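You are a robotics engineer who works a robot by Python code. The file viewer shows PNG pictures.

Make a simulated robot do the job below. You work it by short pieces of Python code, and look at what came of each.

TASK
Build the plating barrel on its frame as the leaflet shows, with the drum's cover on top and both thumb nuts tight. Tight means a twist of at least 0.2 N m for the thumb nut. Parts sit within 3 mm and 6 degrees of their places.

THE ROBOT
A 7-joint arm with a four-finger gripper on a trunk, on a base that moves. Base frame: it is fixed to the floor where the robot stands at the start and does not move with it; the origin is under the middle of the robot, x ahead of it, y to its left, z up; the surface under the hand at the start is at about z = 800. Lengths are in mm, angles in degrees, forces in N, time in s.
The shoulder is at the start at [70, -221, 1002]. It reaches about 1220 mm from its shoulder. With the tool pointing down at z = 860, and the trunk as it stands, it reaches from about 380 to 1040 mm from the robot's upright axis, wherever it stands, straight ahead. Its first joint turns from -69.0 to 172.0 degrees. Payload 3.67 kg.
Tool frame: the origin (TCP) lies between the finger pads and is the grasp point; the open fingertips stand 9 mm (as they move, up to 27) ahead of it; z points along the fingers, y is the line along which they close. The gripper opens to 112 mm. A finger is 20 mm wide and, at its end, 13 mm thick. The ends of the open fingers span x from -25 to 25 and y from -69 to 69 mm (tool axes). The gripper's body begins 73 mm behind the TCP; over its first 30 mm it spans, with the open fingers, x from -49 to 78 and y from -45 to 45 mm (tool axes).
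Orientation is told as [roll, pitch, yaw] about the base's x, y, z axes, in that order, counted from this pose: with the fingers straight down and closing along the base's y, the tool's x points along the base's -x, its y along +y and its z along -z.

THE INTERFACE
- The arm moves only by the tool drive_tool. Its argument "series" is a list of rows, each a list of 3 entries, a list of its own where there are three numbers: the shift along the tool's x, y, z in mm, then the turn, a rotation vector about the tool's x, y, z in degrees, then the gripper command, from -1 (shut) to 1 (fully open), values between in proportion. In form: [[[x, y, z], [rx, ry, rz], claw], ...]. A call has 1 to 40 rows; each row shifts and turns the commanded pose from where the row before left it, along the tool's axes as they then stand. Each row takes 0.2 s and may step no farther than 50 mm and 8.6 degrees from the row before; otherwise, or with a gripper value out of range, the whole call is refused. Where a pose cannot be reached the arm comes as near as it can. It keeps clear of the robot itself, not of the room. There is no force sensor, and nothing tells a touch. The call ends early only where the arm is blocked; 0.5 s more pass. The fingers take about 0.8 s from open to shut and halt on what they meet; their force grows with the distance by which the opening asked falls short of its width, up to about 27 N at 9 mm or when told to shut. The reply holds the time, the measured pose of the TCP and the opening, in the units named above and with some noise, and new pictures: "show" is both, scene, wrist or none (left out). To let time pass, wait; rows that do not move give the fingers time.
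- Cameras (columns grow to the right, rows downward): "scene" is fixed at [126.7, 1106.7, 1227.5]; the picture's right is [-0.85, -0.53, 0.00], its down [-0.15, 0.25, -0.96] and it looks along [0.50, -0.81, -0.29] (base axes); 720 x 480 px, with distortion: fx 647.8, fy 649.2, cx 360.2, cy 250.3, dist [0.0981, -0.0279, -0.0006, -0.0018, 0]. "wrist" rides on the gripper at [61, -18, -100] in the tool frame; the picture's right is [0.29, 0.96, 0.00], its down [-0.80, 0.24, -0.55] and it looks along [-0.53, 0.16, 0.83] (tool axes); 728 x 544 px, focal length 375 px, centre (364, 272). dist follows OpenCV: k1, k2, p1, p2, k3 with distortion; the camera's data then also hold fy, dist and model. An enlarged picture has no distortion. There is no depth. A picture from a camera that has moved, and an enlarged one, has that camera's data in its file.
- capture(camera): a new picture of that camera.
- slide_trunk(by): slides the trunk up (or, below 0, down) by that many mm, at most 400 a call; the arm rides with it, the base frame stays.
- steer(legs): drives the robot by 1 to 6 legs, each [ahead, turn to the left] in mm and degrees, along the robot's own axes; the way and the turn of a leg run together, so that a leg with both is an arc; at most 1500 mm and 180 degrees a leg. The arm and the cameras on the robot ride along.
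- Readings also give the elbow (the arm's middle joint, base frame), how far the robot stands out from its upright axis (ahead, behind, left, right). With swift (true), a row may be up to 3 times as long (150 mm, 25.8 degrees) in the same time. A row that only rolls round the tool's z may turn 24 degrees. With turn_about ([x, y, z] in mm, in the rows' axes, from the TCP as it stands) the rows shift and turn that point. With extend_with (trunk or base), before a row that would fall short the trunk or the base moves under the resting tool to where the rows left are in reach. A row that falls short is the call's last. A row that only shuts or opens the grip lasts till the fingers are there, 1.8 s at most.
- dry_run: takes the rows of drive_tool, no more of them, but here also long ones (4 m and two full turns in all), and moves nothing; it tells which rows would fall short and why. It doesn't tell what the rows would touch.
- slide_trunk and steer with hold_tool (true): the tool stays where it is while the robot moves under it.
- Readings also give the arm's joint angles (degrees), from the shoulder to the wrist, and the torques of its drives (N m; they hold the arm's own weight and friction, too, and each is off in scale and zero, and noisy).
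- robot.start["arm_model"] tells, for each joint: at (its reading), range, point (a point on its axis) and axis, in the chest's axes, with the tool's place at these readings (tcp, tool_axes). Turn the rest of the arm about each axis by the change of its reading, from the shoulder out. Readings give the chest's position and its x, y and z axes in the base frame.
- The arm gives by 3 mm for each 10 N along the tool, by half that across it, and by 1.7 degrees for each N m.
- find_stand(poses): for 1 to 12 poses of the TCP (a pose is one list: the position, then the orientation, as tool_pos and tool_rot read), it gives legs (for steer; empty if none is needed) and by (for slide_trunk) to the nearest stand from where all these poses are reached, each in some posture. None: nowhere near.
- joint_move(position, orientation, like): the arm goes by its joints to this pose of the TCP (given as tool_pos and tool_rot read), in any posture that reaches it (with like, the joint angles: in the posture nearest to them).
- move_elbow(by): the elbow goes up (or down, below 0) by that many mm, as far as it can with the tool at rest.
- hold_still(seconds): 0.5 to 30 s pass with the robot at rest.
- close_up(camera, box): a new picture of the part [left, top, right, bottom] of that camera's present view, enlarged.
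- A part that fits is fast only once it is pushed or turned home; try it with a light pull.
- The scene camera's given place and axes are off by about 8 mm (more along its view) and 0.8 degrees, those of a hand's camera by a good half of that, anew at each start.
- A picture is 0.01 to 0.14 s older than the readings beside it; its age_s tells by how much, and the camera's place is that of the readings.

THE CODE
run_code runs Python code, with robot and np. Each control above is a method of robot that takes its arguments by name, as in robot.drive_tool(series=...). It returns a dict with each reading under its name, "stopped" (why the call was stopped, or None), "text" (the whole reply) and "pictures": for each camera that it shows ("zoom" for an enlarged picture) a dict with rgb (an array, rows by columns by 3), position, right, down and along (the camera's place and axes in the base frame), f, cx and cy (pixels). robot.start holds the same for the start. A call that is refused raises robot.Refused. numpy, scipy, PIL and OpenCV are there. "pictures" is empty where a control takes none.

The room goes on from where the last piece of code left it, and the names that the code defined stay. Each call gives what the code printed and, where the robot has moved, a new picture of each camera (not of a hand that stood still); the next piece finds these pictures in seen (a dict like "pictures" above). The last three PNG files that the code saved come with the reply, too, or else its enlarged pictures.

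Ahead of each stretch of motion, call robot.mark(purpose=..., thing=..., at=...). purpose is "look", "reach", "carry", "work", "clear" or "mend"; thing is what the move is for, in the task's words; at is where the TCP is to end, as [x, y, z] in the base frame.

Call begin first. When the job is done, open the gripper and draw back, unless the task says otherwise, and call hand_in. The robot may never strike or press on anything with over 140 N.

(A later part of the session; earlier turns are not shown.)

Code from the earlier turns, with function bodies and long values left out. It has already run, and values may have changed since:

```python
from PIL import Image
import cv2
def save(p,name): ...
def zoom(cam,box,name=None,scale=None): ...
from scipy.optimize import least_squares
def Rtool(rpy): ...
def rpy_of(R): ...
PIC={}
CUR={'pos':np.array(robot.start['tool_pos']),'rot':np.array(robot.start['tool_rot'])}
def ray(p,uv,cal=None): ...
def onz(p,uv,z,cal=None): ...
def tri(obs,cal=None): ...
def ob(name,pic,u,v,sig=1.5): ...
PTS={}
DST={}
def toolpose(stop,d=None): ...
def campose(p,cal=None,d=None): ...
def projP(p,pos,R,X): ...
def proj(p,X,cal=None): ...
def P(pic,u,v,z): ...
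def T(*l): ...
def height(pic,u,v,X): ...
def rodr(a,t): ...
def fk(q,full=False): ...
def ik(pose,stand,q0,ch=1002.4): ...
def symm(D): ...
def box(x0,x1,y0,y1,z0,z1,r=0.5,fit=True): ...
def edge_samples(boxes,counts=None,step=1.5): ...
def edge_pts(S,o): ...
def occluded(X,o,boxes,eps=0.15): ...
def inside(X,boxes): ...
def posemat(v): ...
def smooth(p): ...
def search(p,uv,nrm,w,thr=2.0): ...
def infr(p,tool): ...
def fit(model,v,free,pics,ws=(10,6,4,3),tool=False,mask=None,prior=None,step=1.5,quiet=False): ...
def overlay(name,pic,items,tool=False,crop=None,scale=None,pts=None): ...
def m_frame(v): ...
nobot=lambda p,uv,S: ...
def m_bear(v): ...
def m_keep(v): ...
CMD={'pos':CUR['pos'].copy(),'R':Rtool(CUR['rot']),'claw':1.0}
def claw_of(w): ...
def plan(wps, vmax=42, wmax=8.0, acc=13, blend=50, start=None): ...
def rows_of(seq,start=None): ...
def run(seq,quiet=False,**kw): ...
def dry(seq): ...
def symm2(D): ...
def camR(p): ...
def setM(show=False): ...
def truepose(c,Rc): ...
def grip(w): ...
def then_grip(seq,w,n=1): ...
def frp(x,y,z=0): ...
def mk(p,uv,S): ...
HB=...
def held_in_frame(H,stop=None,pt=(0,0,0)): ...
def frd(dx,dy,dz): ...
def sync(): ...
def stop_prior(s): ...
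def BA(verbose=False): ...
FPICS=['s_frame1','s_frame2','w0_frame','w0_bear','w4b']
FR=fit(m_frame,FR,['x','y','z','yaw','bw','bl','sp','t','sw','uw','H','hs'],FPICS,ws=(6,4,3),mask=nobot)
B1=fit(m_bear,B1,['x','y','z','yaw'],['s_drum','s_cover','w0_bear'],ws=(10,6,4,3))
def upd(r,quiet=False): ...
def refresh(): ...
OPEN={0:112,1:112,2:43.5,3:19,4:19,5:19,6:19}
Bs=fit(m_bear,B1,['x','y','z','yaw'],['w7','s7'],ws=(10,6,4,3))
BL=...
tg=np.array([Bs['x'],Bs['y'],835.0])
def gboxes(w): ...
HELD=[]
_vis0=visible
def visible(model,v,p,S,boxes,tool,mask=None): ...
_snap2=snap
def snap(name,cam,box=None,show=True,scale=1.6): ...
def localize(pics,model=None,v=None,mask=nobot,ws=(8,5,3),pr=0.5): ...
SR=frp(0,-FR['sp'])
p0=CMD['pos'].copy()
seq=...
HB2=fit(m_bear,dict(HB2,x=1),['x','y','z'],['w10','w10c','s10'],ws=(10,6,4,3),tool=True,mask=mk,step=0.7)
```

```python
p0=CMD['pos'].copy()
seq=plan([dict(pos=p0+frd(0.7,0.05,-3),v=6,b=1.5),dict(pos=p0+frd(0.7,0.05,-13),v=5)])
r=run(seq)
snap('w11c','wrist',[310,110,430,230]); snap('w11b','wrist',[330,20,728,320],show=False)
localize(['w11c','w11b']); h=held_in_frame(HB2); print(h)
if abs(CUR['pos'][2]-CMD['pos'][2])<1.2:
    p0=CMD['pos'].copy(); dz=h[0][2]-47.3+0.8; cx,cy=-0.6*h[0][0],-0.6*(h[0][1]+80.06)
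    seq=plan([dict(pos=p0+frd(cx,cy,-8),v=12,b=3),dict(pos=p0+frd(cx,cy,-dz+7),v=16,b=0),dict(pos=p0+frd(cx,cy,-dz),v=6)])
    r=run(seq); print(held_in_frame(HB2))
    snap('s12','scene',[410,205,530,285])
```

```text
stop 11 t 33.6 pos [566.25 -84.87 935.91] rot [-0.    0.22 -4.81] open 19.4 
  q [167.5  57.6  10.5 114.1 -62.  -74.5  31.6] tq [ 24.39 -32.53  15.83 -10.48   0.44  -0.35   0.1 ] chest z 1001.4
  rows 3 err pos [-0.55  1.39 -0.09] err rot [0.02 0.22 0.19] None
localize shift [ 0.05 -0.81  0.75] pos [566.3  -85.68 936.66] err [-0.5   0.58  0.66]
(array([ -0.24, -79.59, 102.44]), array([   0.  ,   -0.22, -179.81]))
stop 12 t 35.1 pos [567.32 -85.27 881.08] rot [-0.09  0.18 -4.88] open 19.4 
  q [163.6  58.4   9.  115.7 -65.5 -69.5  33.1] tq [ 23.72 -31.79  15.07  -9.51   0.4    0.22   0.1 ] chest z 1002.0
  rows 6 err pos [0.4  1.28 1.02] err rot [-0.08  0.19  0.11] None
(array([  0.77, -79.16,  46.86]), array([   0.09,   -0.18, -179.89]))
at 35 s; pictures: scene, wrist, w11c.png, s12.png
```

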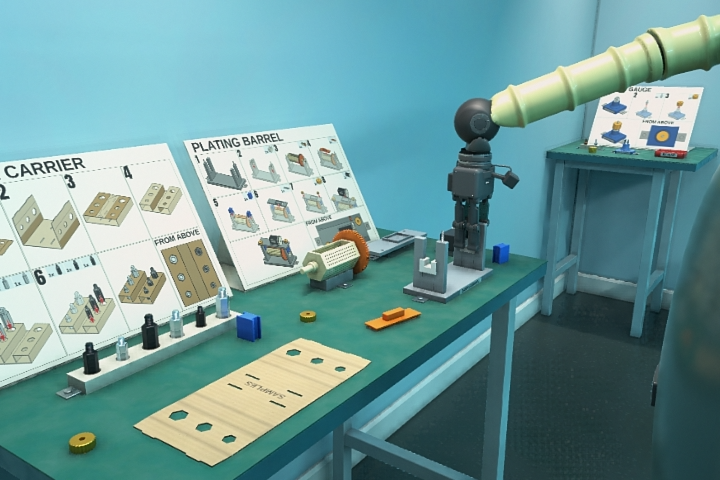

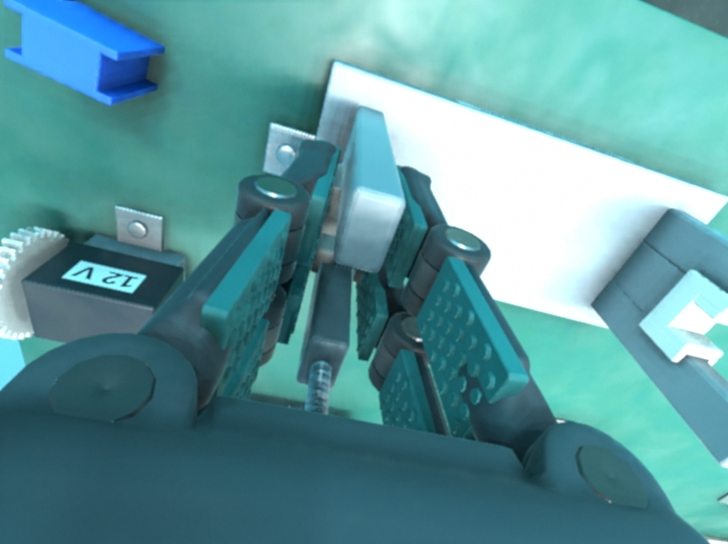

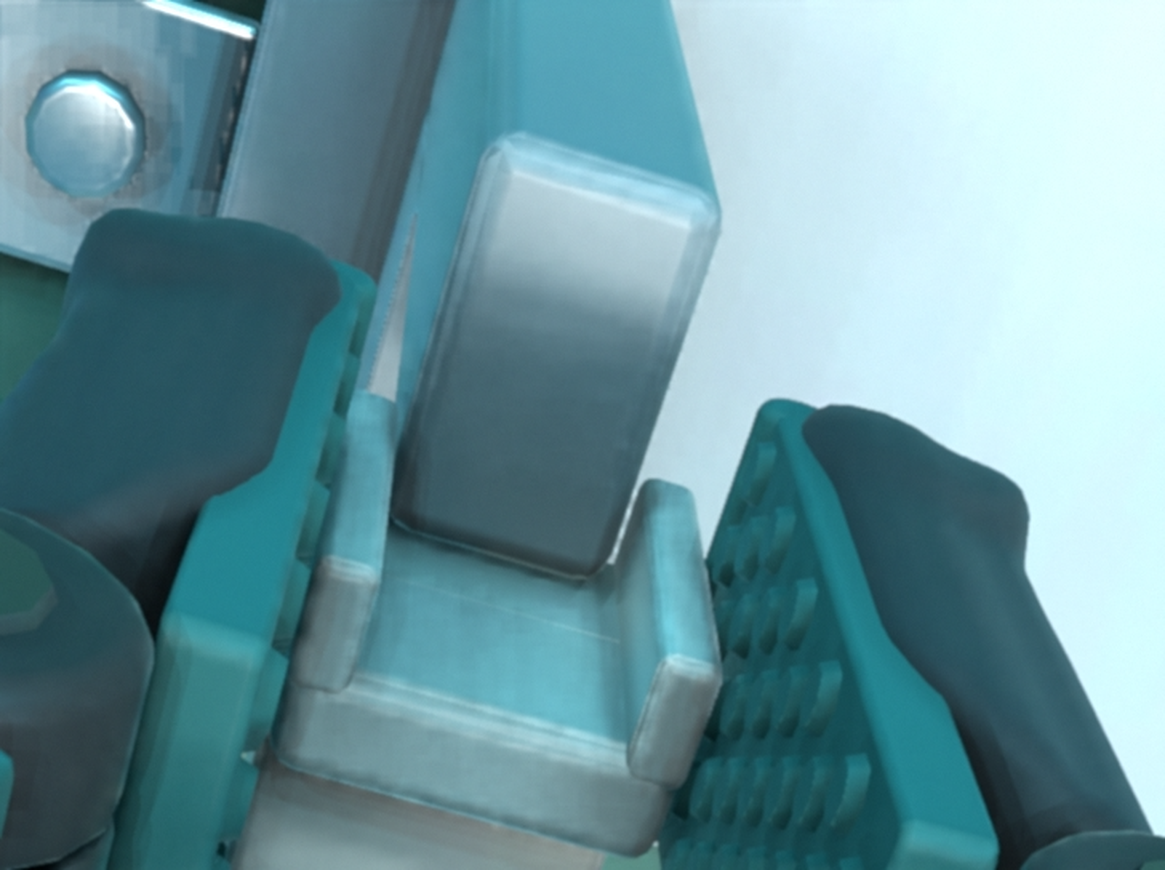

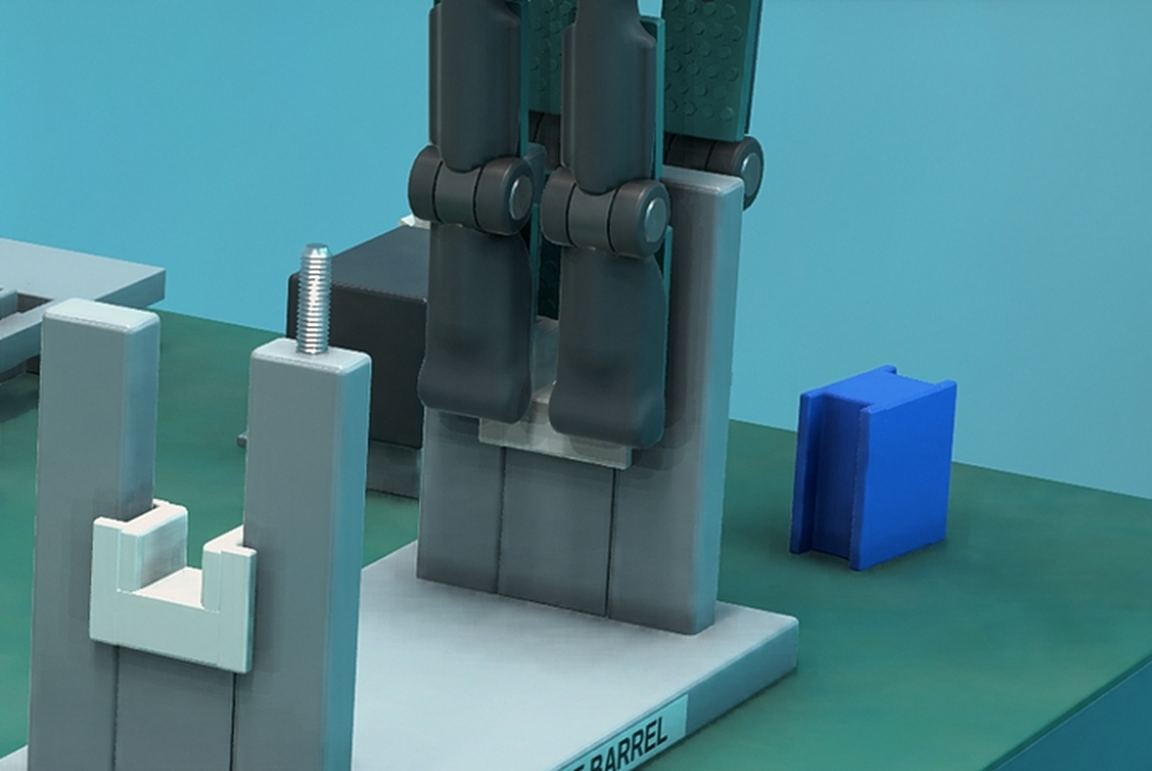

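```python
def seg(a,b,n=12):
    a,b=np.array(a,float),np.array(b,float); t=np.linspace(0.08,0.92,n)[:,None]; d=(b-a)/np.linalg.norm(b-a); return a+t*(b-a),np.tile(d,(n,1))
def ring(c,r,ax=1,n=24,a0=0,a1=360):
    a=np.radians(np.linspace(a0,a1,n,endpoint=False)); i,j=[k for k in range(3) if k!=ax]
    X=np.tile(np.array(c,float),(n,1)); D=np.zeros((n,3)); X[:,i]+=r*np.cos(a); X[:,j]+=r*np.sin(a); D[:,i]=-np.sin(a); D[:,j]=np.cos(a); return X,D
def sil(a,b,r,o,n=8):
    a,b=np.array(a,float),np.array(b,float); e=(b-a)/np.linalg.norm(b-a); w=o-a; w=w-e*(w@e); d=np.linalg.norm(w); w/=d; m=np.cross(e,w); c=r/d; s=np.sqrt(1-c*c)
    return [seg(a+r*(c*w+k*s*m),b+r*(c*w+k*s*m),n) for k in (1,-1)]
def cfit(curves,solid,v,free,pics,ws=(10,6,4,3),tool=False,prior=None,quiet=False,draw=None,mask=None):
    v=dict(v); v0=dict(v)
    def pts(u,p,fr):
        t,Q=posemat(u); pos,R=fr; o=Q.T@(pos-t); C=curves(u,o); return np.concatenate([c[0] for c in C]),np.concatenate([c[1] for c in C]),o,t,Q
    def vis_of(u,p,fr):
        X,D,o,t,Q=pts(u,p,fr); pos,R=fr; d=o-X; d/=np.linalg.norm(d,axis=1)[:,None]; vis=np.ones(len(X),bool)
        for s in np.concatenate([np.arange(1,20,1.),np.arange(20,130,2.)]): vis&=~solid(u,X+s*d)
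        Xw=X@Q.T+t; uv=projP(p,pos,R,Xw); uv2=projP(p,pos,R,(X+0.3*D)@Q.T+t); H,W=p['rgb'].shape[:2]
        vis&=(uv[:,0]>4)&(uv[:,0]<W-4)&(uv[:,1]>4)&(uv[:,1]<H-4)&(((Xw-pos)@R)[:,2]>5)
        tt,QQ=toolpose(p['stop'])
        Xt,ot=(Xw,pos) if tool else ((Xw-tt)@QQ,QQ.T@(pos-tt))
        vis&=~occluded(Xt,ot,gboxes(OPEN.get(p['stop'],112)),eps=0)
        if mask is not None: vis&=mask(p,uv*p['scale'],X)
        e=uv2-uv; e/=np.linalg.norm(e,axis=1)[:,None]+1e-9
        return uv,np.stack([-e[:,1],e[:,0]],1),vis
    for w in (ws if free else []):
        data=[]
        for pn in pics:
            p=PIC[pn]; fr=infr(p,tool); uv,nr,vis=vis_of(v,p,fr); idx=np.where(vis)[0]
            if len(idx)==0: continue
            off,ok,st=search(p,uv[idx],nr[idx],w); data.append((p,fr,idx[ok],(uv[idx]+off[:,None]*nr[idx])[ok],nr[idx[ok]]))
        def res(x):
            u=dict(v); u.update(zip(free,x)); r=[]
            for p,fr,idx,tg,nr in data:
                X,D,o,t,Q=pts(u,p,fr); r.append(((projP(p,*fr,X[idx]@Q.T+t)-tg)*nr).sum(1))
            r.append(np.array([(u[k]-v0[k])/(prior or {}).get(k,10.) for k in free])); return np.concatenate(r)
        s=least_squares(res,[v[k] for k in free],loss='cauchy',f_scale=max(0.7,w/5),max_nfev=20); v.update(zip(free,map(float,s.x)))
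    if free and not quiet: print({k:round(v[k],2) for k in free},'n',[len(d[2]) for d in data],'med',round(float(np.median(np.abs(s.fun))),2))
    for name,pn in (draw or {}).items():
        p=PIC[pn]; s=p['scale']; im=np.array(Image.fromarray(p['rgb']).resize((int(p['rgb'].shape[1]*s),int(p['rgb'].shape[0]*s)),Image.LANCZOS))
        uv,nr,vis=vis_of(v,p,infr(p,tool))
        for q in uv[vis]: cv2.circle(im,(int((q[0]*s-0.5)*16),int((q[1]*s-0.5)*16)),20,(255,0,255),-1,cv2.LINE_AA,4)
        Image.fromarray(im).save(name)
    return v
def c_drum(v,o):
    Rh,L=v['Rh'],v['L']; V=[np.array([Rh*np.cos(a),0,Rh*np.sin(a)]) for a in np.radians(np.arange(0,360,60))]; ey=np.array([0,L/2,0]); C=[]
    for i in range(6):
        C.append(seg(V[i]-ey,V[i]+ey,24)); C.append(seg(V[i]+ey,V[(i+1)%6]+ey,10))
        if i in(0,1,2): C.append(seg(V[i]-ey,V[(i+1)%6]-ey,8))
    h=V[1][2]; a,b=v['ow']/2,v['ol']/2
    C+=[seg([a,-b,h],[a,b,h],20),seg([-a,-b,h],[-a,b,h],20),seg([-a,b,h],[a,b,h],8),seg([-a,-b,h],[a,-b,h],8)]
    yg=-L/2-v['tg']
    C+=sil([0,L/2,0],[0,v['hL']-1,0],v['rh'],o,5)+sil([0,v['hL'],0],[0,v['eL']-1,0],v['rs'],o,10)
    C+=sil([0,yg,0],[0,v['hR']+1,0],v['rh'],o,6)+sil([0,v['hR'],0],[0,v['eR']+1,0],v['rs'],o,10)
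    C+=[ring([0,v['hL']-0.4,0],v['rh']-0.4),ring([0,v['hR']+0.4,0],v['rh']-0.4),ring([0,v['eL']-0.4,0],v['rs']-0.4,n=16),ring([0,v['eR']+0.4,0],v['rs']-0.4,n=16),ring([0,yg,0],v['rh']),ring([0,v['hL'],0],v['rs']),ring([0,v['hR'],0],v['rs'])]
    return C
def s_drum(v,X):
    x,y,z=X.T; r=np.hypot(x,z); e=0.3; ap=v['Rh']*np.sqrt(3)/2-e; L=v['L']
    hexm=(np.abs(z)<ap)&(np.abs(x*np.sqrt(3)/2+z/2)<ap)&(np.abs(x*np.sqrt(3)/2-z/2)<ap)&(np.abs(y)<L/2-e)
    return hexm|((r<v['Rg'])&(y<-L/2-e)&(y>-L/2-v['tg']+e))|((r<v['rh']-0.6)&(y<v['hL']-0.6)&(y>v['hR']+0.6))|((r<v['rs']-0.6)&(y<v['eL']-0.6)&(y>v['eR']+0.6))
DR=dict(x=768.7,y=112.3,z=848,yaw=-5,pitch=0,roll=0,Rh=29.5,L=103,ow=24,ol=94,tg=8,Rg=46,rh=10.5,rs=6,hL=61,eL=88,hR=-71,eR=-96)
t,Q=posemat(DR)
def onaxis(pic,u,v_,t,e):
    p=PIC[pic]; o,d=ray(p,np.array([u,v_])/p['scale']); s=np.linalg.lstsq(np.stack([e,-d],1),o-t,rcond=None)[0]; return round(s[0],1),round(float(np.linalg.norm(t+s[0]*e-o-s[1]*d)),1)
print([onaxis('w0_drum',u,v_,t,Q[:,1]) for u,v_ in [(76,322),(228,372),(292,396),(1108,693)]],[onaxis('s_drum',u,v_,t,Q[:,1]) for u,v_ in [(113,493),(200,457),(232,443)]])
DR=cfit(c_drum,s_drum,DR,[],['w0_drum','s_drum'],draw={'a.png':'w0_drum','b.png':'s_drum'})
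```

```text
[(np.float64(-101.6), 0.2), (np.float64(-76.0), 0.5), (np.float64(-64.9), 0.4), (np.float64(87.5), 0.0)] [(np.float64(87.8), 0.1), (np.float64(62.0), 0.4), (np.float64(52.2), 0.6)]
at 35 s; pictures: a.png, b.png
```

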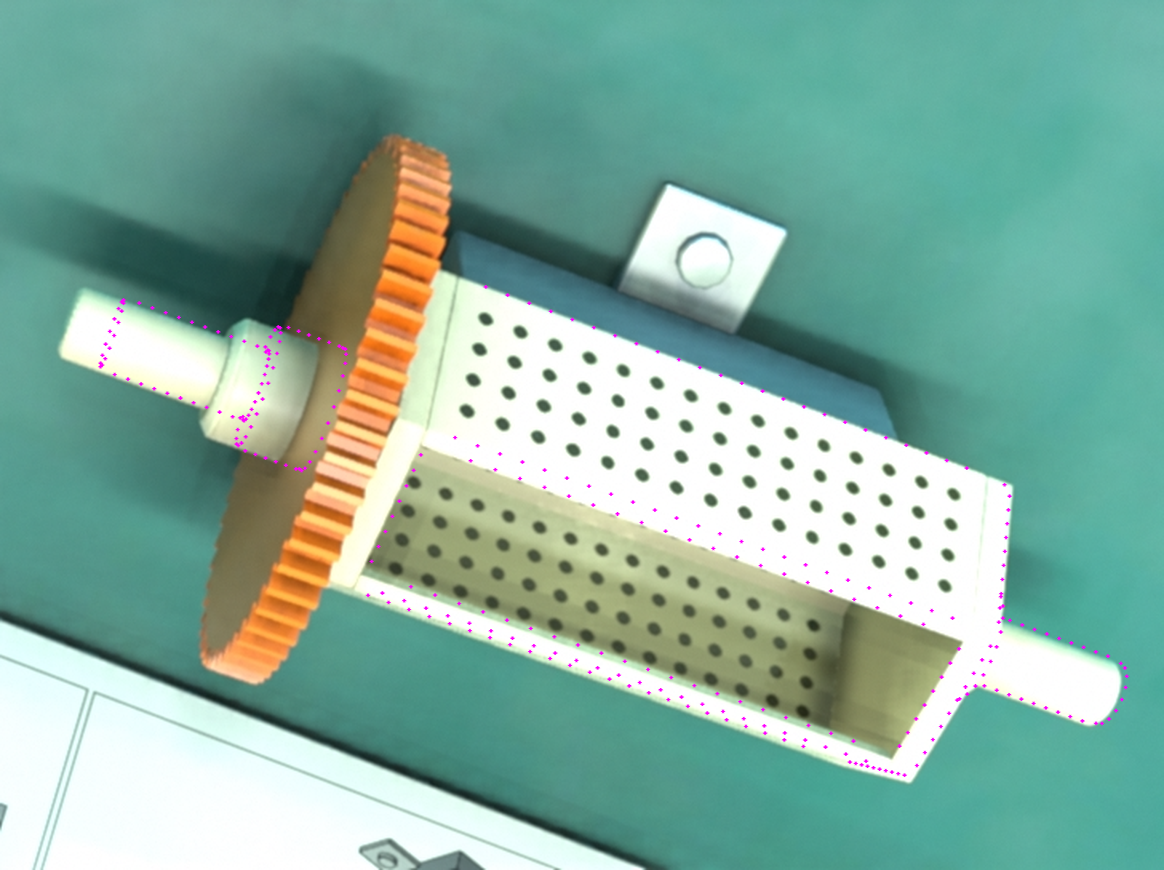

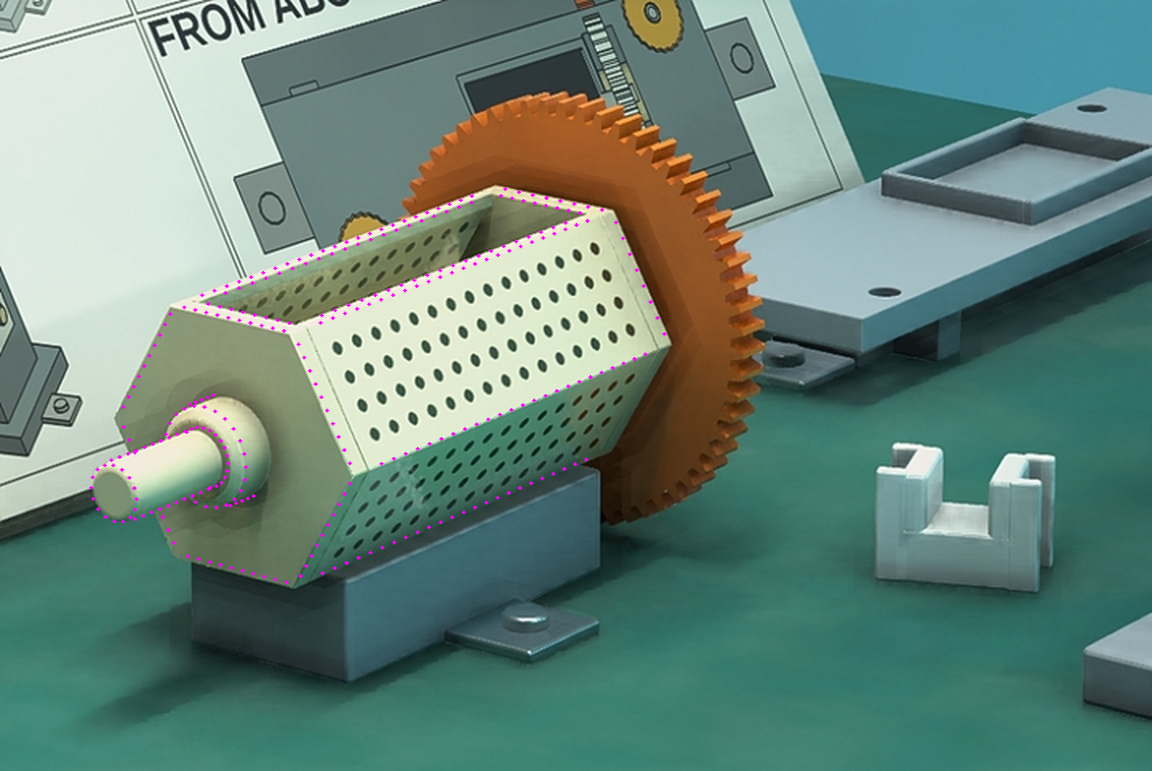

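```python
DR.update(tg=13,hR=-76.5,eR=-102,hL=61.5,eL=87.5,ow=26,ol=95)
DR=cfit(c_drum,s_drum,DR,['x','y','z','yaw','Rh','L','ow','ol','tg','rh','rs','hL','eL','hR','eR'],['w0_drum','s_drum'],ws=(6,4,3),draw={'a.png':'w0_drum'})
print('leaflet bottom corners',P('s_nut',283,123,800),P('s_drum',863,178,803), 'wrist',P('w0_bridge',106,546,806),P('w0_drum',0,618,806),P('w0_drum',640,868,806))
print('leaflet top',T(('s_all',532,198),('w0_drum',0,0)) if 0 else '')
a=P('s_nut',283,123,800); 
# top-left corner of the barrel leaflet lies in the vertical plane through its left edge
p=PIC['s_all']; o,d=ray(p,np.array([294,226])/1.6); n=frd(0,1,0); s=(a-o)@n/(d@n); print('top left',o+s*d)
# gear radius
t,Q=posemat(DR)
for u,v_ in [(560,93),(765,330),(690,152)]:
    o,d=ray(PIC['s_drum'],np.array([u,v_])/1.6); n=Q[:,1]; s=(t+n*(-DR['L']/2-DR['tg'])-o)@n/(d@n); X=Q.T@(o+s*d-t); print(X,np.hypot(X[0],X[2]))
```

```text
{'x': 769.42, 'y': 111.98, 'z': 847.59, 'yaw': -5.01, 'Rh': 29.94, 'L': 105.19, 'ow': 24.3, 'ol': 94.83, 'tg': 10.97, 'rh': 10.02, 'rs': 5.83, 'hL': 62.02, 'eL': 87.99, 'hR': -76.6, 'eR': -102.49} n [287, 289] med 0.39
leaflet bottom corners [876.72 241.37 800.  ] [ 835.21 -201.65  803.  ] wrist [ 816.59 -174.21  806.  ] [842.25  12.83 806.  ] [862.05 148.45 806.  ]
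leaflet top 
top left [1014.7   229.3  1065.28]
[  6.84 -63.57  44.67] 45.18886206149768
[-45.43 -63.57   3.33] 45.54942745546776
[-26.22 -63.57  37.73] 45.944979664948264
at 35 s; pictures: a.png
```

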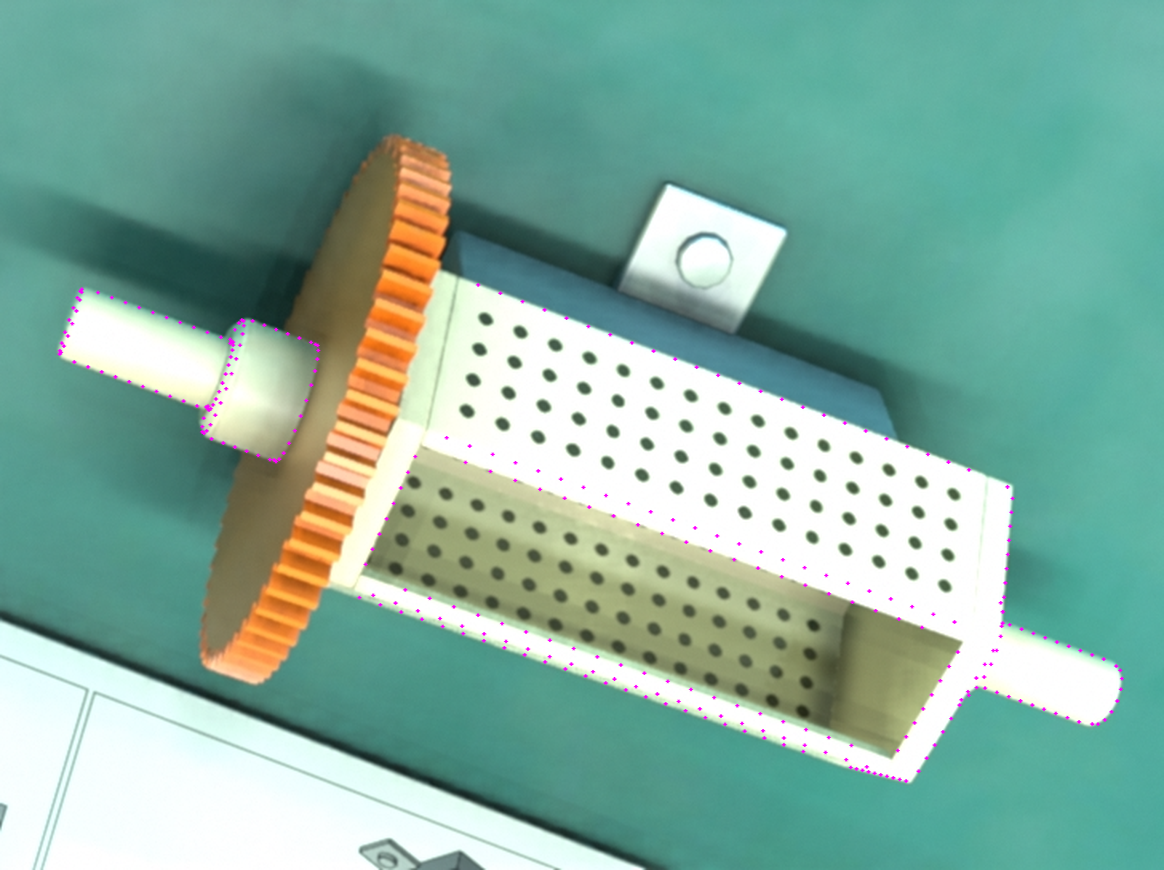

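```python
HELD[:]=[]
p0=CMD['pos'].copy()
robot.mark(purpose='clear',thing='second white bearing',at=[p0[0],p0[1],p0[2]+105])
r=run(grip(38))
r=robot.slide_trunk(by=105); upd(r); CMD['pos']=CMD['pos']+[0,0,105]; print('err',CUR['pos']-CMD['pos'])
t,Q=posemat(DR); GD=t+Q@np.array([0,-15,10.])
seq=plan([dict(pos=[GD[0],GD[1],985],rot=[0,0,85],w=84,b=60),dict(pos=[GD[0],GD[1],905],v=28)])
dry(seq)
if CUR['pos'][2]>975:
    robot.mark(purpose='reach',thing='drum',at=list(GD))
    r=run(seq)
    snap('w15','wrist',[130,0,600,350]); snap('s15','scene',[280,190,430,300])
```

```text
stop 13 t 36.2 pos [567.49 -86.03 880.39] rot [-0.02  0.19 -4.78] open 37.4 
  q [163.4  59.    9.4 115.7 -66.  -69.9  33.3] tq [ 25.16 -32.4   15.49  -9.65   0.17  -0.33   0.25] chest z 1002.1
  rows 1 err pos [0.57 0.52 0.32] err rot [-0.    0.19  0.22] None
stop 14 t 38.1 pos [567.21 -86.39 984.32] rot [-0.01  0.21 -4.82] open 37.4 
  q [163.5  58.9   9.4 115.7 -65.8 -69.9  33.2] tq [ 24.55 -32.39  16.08  -9.93   0.24  -0.27   0.08] chest z 1106.0
err [ 0.29  0.16 -0.75]
dry 17 every row is in reach
stop 15 t 42.2 pos [769.67  98.78 905.55] rot [-0.05  0.17 84.94] open 84.1 
  q [124.6  39.1  39.8  94.5 -63.3 -64.3 -47.7] tq [ 44.51 -11.85  15.38 -10.46   0.08  -0.22   0.2 ] chest z 1104.7
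  rows 17 err pos [1.56 1.74 0.55] err rot [-0.18 -0.03 -0.06] None
at 42 s; pictures: scene, wrist, w15.png, s15.png
```

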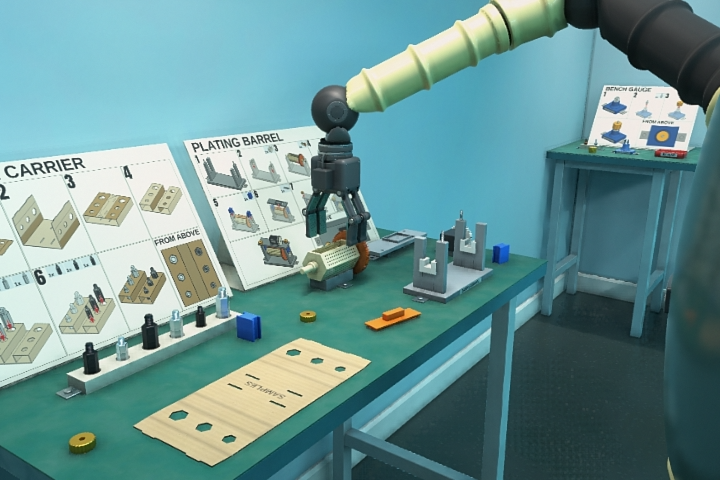

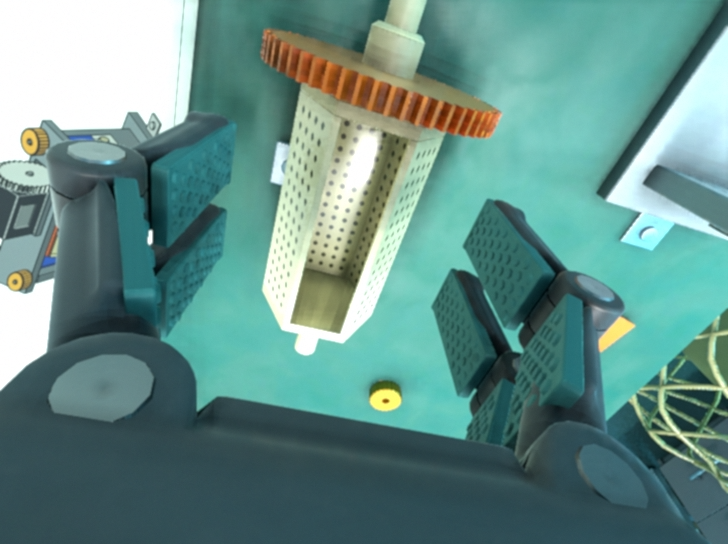

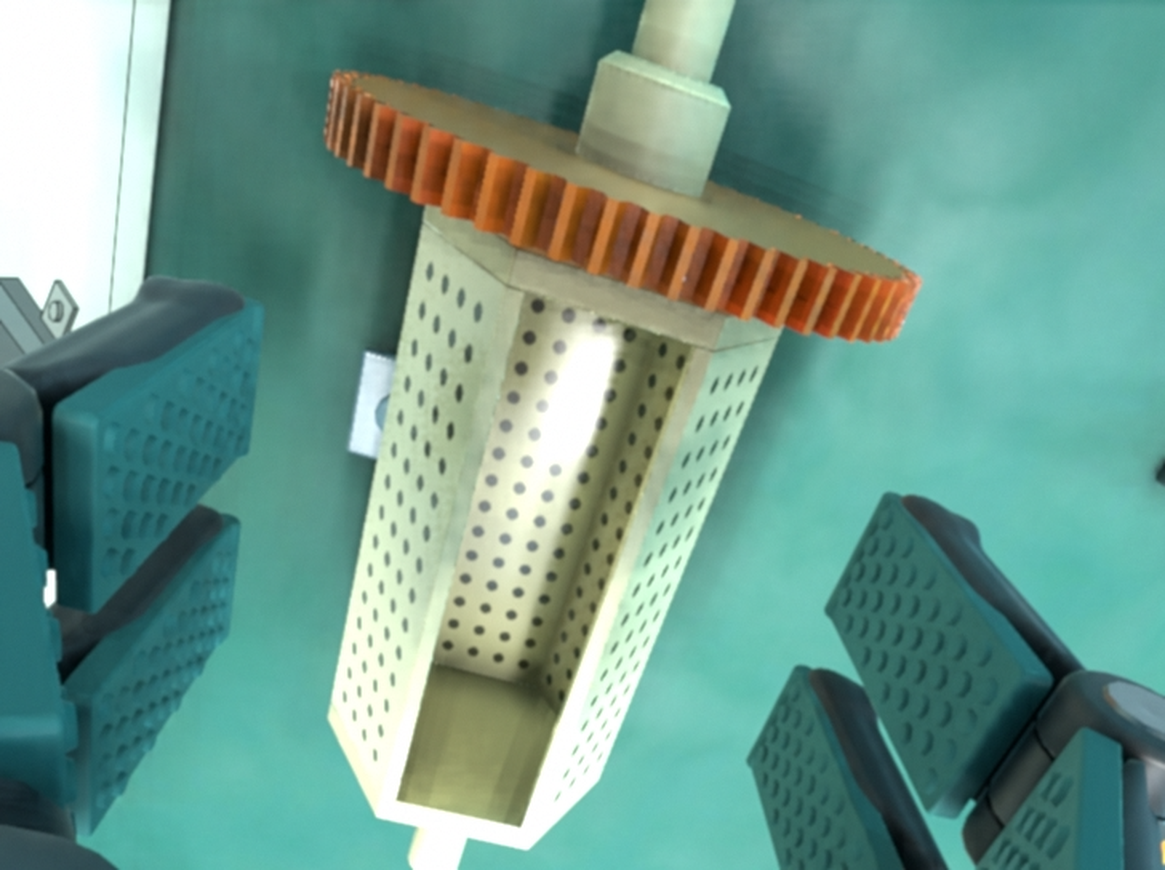

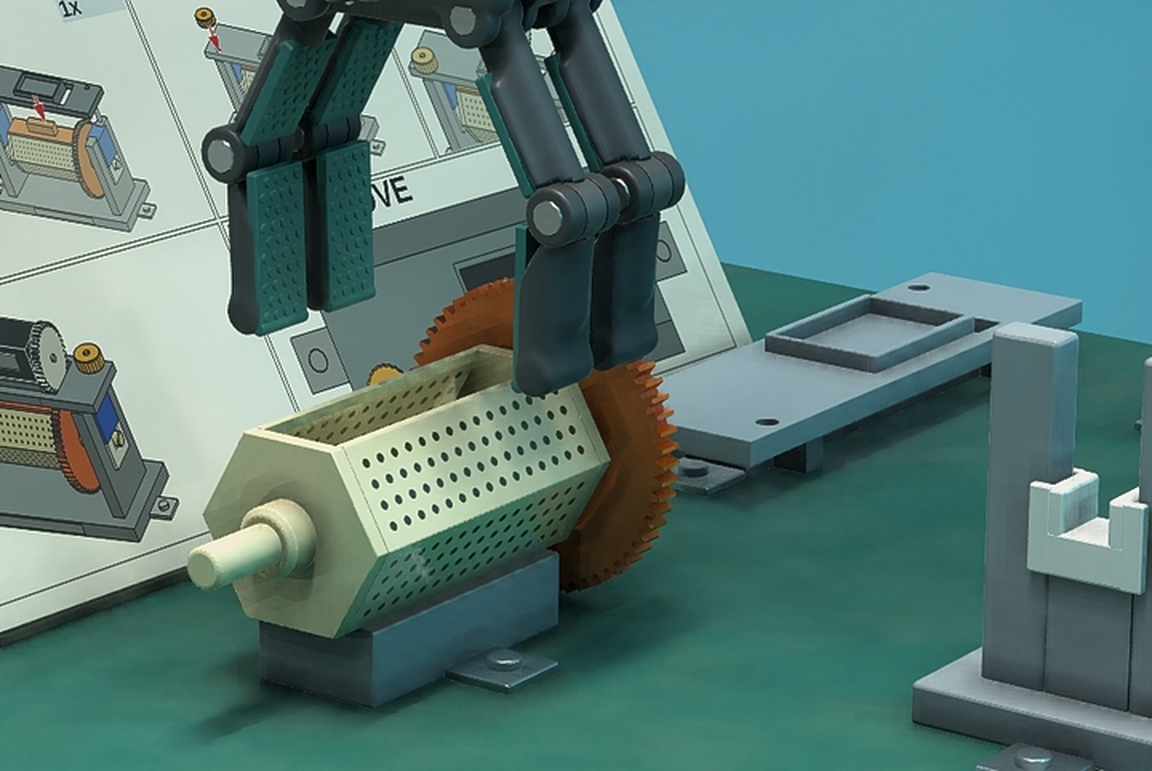

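```python
snap('w15a','wrist',[580,150,728,270]); snap('w15b','wrist',[280,290,440,420]); snap('s15a','scene',[285,140,405,220])
```

```text
at 42 s; pictures: w15a.png, w15b.png, s15a.png
```

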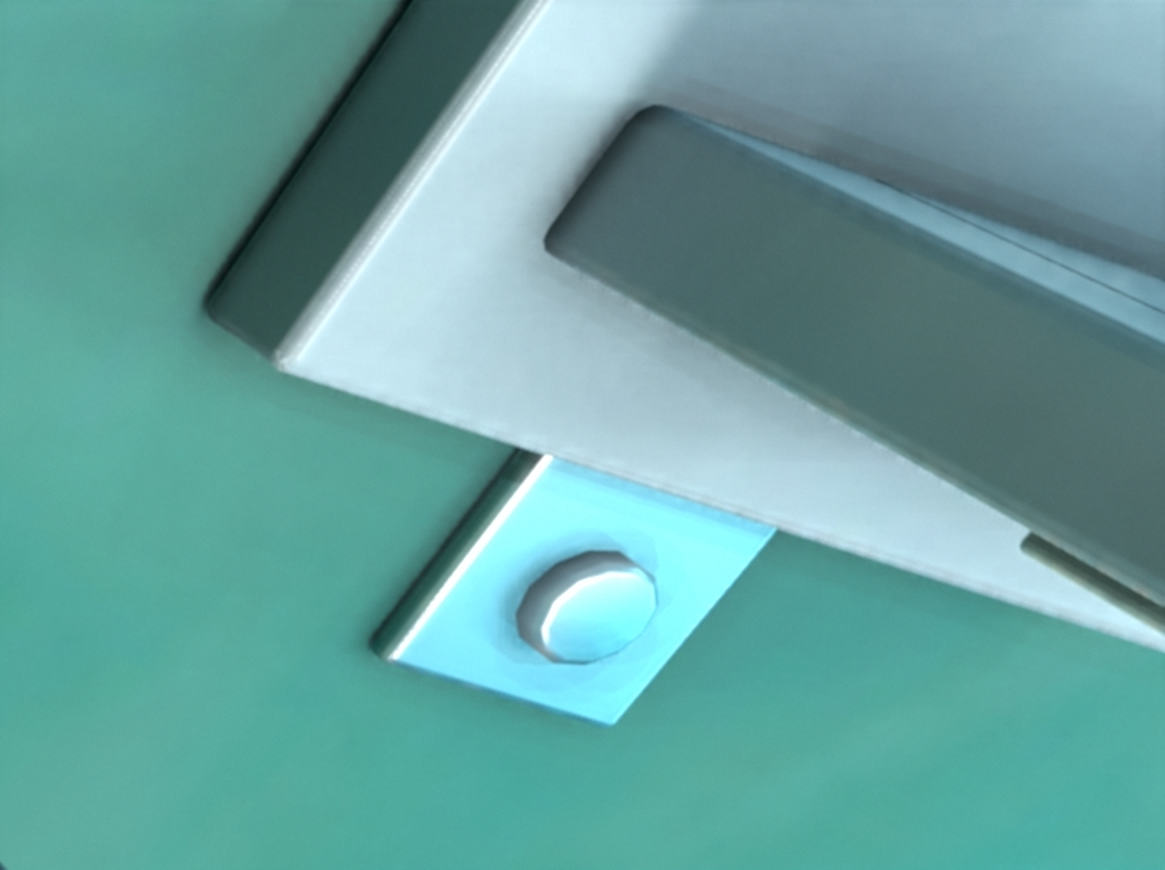

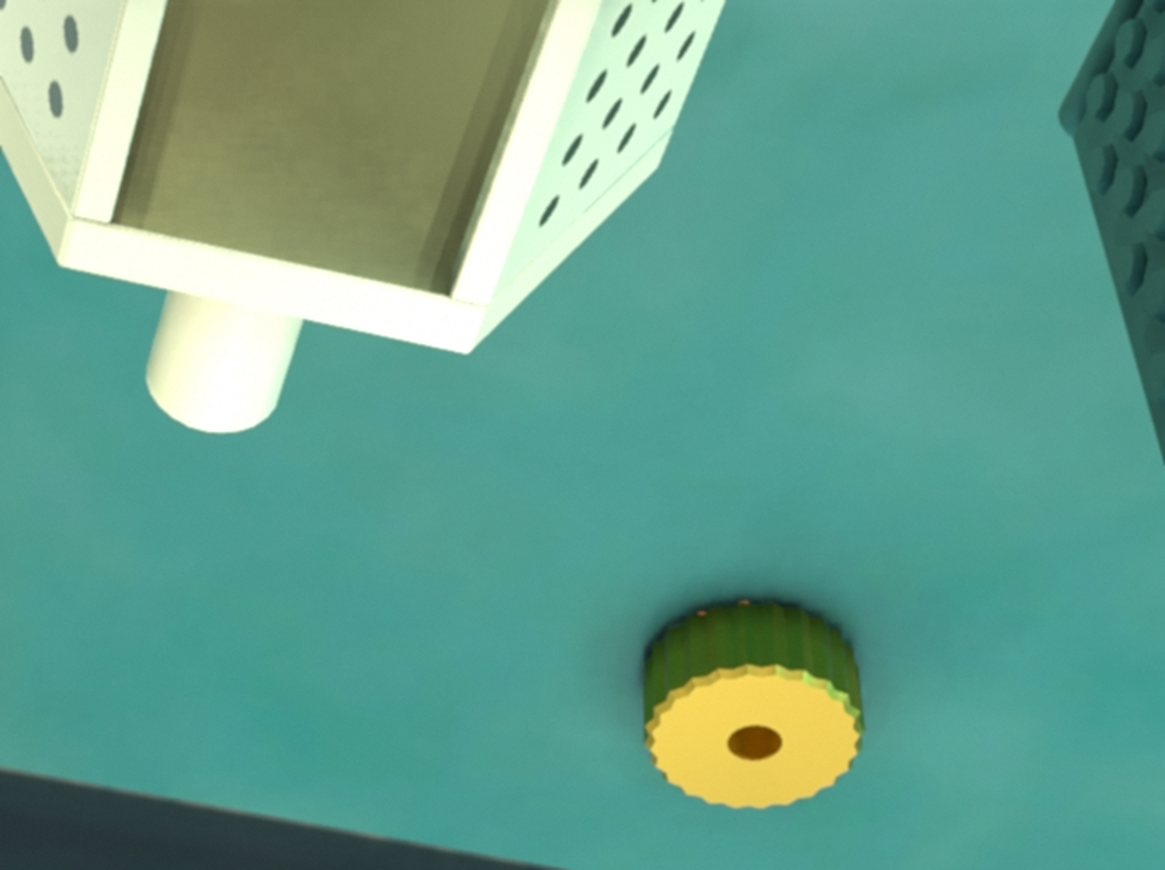

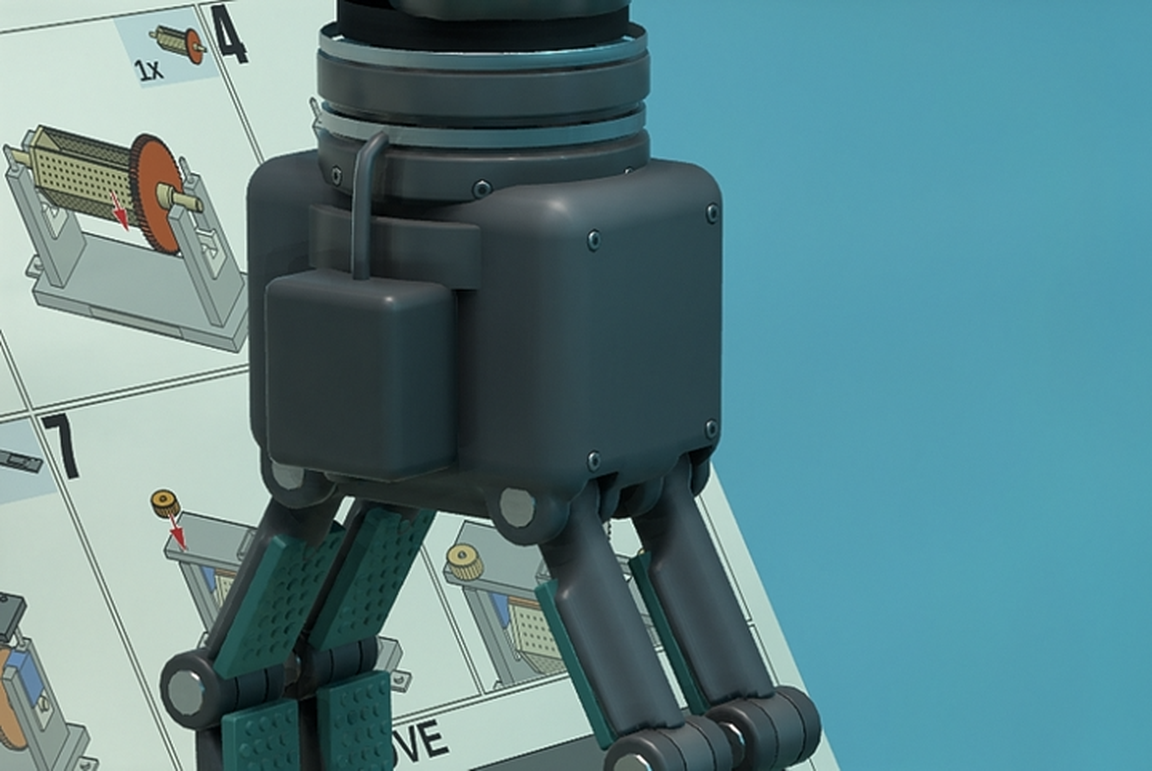

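```python
for n,l in {'T:scr1':[('s15a',594,240)],'T:scr2':[('s15a',713,213)],'T:scr3':[('s15a',594,461)],'T:scr4':[('s15a',712,428)],
  'tabL':[('w15a',599,615,3)],'nut1':[('w15b',755,743,2),('w7a',363*1.6,300*1.6,2)],'dh1':[('w15b',549,211,2)],'dh2':[('w15b',662,104,2)],
  'dh3':[('w15',713,389)],'dh4':[('w15',755,373)],'brH1':[('w7b',148*1.6,235*1.6,2)],'brC1':[('w7b',302*1.6,276*1.6,2)],
  'studR':[('w10',442,741)]}.items():
    for o in l: ob(n,*o)
setM(True); BA(True); refresh()
for n in ['studL','studR','nut1','nut2','tabL','T:hub3','T:hub4']: print(n,PTS[n])
FR=fit(m_frame,FR,['x','y','z','yaw','bw','bl','sp','t','sw','uw','H','hs'],FPICS+['w15a','w10b'],ws=(6,4,3),mask=nobot)
DR=cfit(c_drum,s_drum,DR,['x','y','z','yaw','Rh','L','ow','ol','tg','rh','rs','hL','eL','hR','eR'],['w0_drum','s_drum','w15','w15b','s15'],ws=(8,6,4,3),draw={'a.png':'w15'})
print(CUR['pos'],CUR['pos']-CMD['pos'])
```

```text
M [ 60.21 -17.83 -99.65] [0.47 0.76 0.77] 16 [0.08 0.08 0.07]
rms 0.47 scene [ 4.34 -4.32 -3.22 -0.08  1.18 -0.18] wrist [ 4.69  1.88 -0.85 -0.07  0.36 -0.  ] [0.21 0.6  0.88 0.05 0.05 0.04]
stop 0 [ 0.08  0.02  0.04 -0.04 -0.07 -0.01] prior [ 0.14  0.32  0.05 -0.04 -0.07  0.01]
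stop 1 [-0.45 -0.67  0.43 -0.01 -0.02  0.  ] prior [ 0.01 -0.52  0.35 -0.01 -0.05  0.01]
stop 2 [ 0.24  0.16  0.28  0.01 -0.02  0.04] prior [ 0.02 -0.08  0.22  0.   -0.01  0.04]
stop 4 [ 0.2   0.38 -0.57 -0.06  0.01 -0.05] prior [-0.11  0.09  0.02 -0.04  0.   -0.05]
stop 5 [-0.5   0.14 -0.18 -0.01 -0.03 -0.02] prior [-0.54  0.1  -0.22 -0.02 -0.01 -0.02]
stop 6 [-0.38  0.56  0.88  0.04 -0.01 -0.01] prior [-0.49  0.23  0.75  0.04 -0.01 -0.01]
stop 8 [ 0.11 -0.34  0.21 -0.04  0.03  0.06] prior [ 0.34 -0.32  0.39 -0.04  0.03  0.06]
stop 10 [ 0.54 -0.37  0.34 -0.01 -0.   -0.01] prior [-0.23 -0.47 -0.07 -0.01  0.   -0.02]
stop 15 [-1.18 -0.78 -0.17  0.01  0.09 -0.01] prior [-0.51 -0.11 -0.14  0.02  0.09 -0.03]
studL [557.96  75.58 927.58]
studR [589.18 -87.8  927.29]
nut1 [705.25 283.52 810.94]
nut2 [713.7  706.39 810.96]
tabL [582.9  105.39 805.2 ]
T:hub3 [ 26.38  28.27 -78.29]
T:hub4 [ 26.36 -27.8  -78.21]
{'x': 573.33, 'y': -6.12, 'z': 799.16, 'yaw': -4.97, 'bw': 89.86, 'bl': 200.18, 'sp': 80.1, 't': 11.57, 'sw': 24.67, 'uw': 64.9, 'H': 108.39, 'hs': 46.32} n [620, 618, 312, 117, 87, 90, 443] med 0.47
{'x': 769.56, 'y': 112.48, 'z': 847.57, 'yaw': -4.95, 'Rh': 29.97, 'L': 105.12, 'ow': 24.36, 'ol': 94.92, 'tg': 11.09, 'rh': 10.02, 'rs': 5.82, 'hL': 62.08, 'eL': 87.95, 'hR': -77.48, 'eR': -102.55} n [288, 289, 215, 30, 277] med 0.47
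[769.04  98.05 905.41] [0.93 1.01 0.41]
at 42 s; pictures: a.png
```

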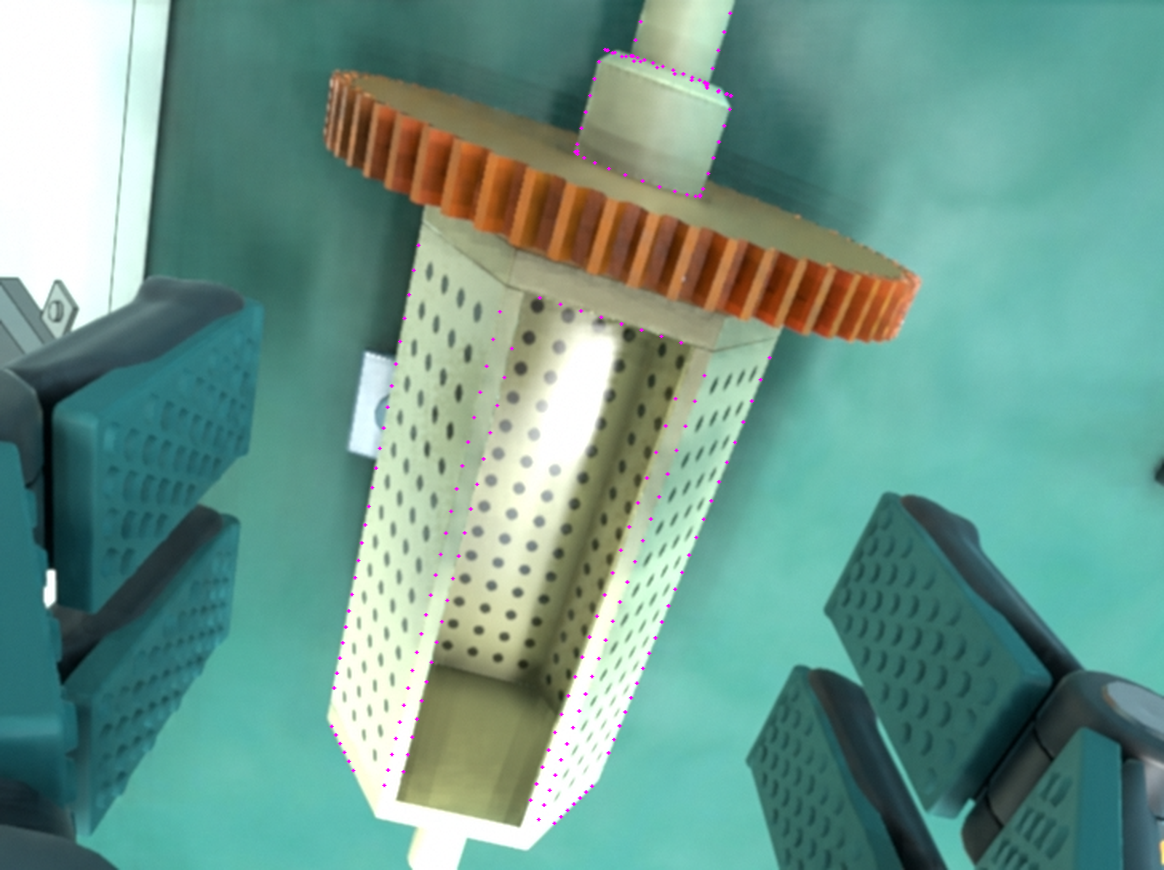

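```python
DR['hR']=-77.0
CMD['pos']=CMD['pos']+[0.7,0.7,0.2]
t,Q=posemat(DR); GD=t+Q@np.array([0,-15,10.])
seq=plan([dict(pos=GD+[0,0,25],rot=[0,0,85.05],w=80,b=8),dict(pos=GD,v=16,w=74)])
r=run(then_grip(seq,0))
snap('w16','wrist',[100,0,640,400]); snap('s16','scene',[280,200,430,300])
```

```text
stop 16 t 44.4 pos [767.68  97.57 858.52] rot [ 0.12  0.18 84.97] open 59.1 
  q [121.2  38.8  39.2  94.5 -65.3 -60.9 -46.7] tq [ 43.87 -10.66  15.24  -9.48   0.33  -0.31   0.15] chest z 1107.7
  rows 6 err pos [-0.59  0.03  0.95] err rot [-0.16  0.13 -0.08] None
at 44 s; pictures: scene, wrist, w16.png, s16.png
```

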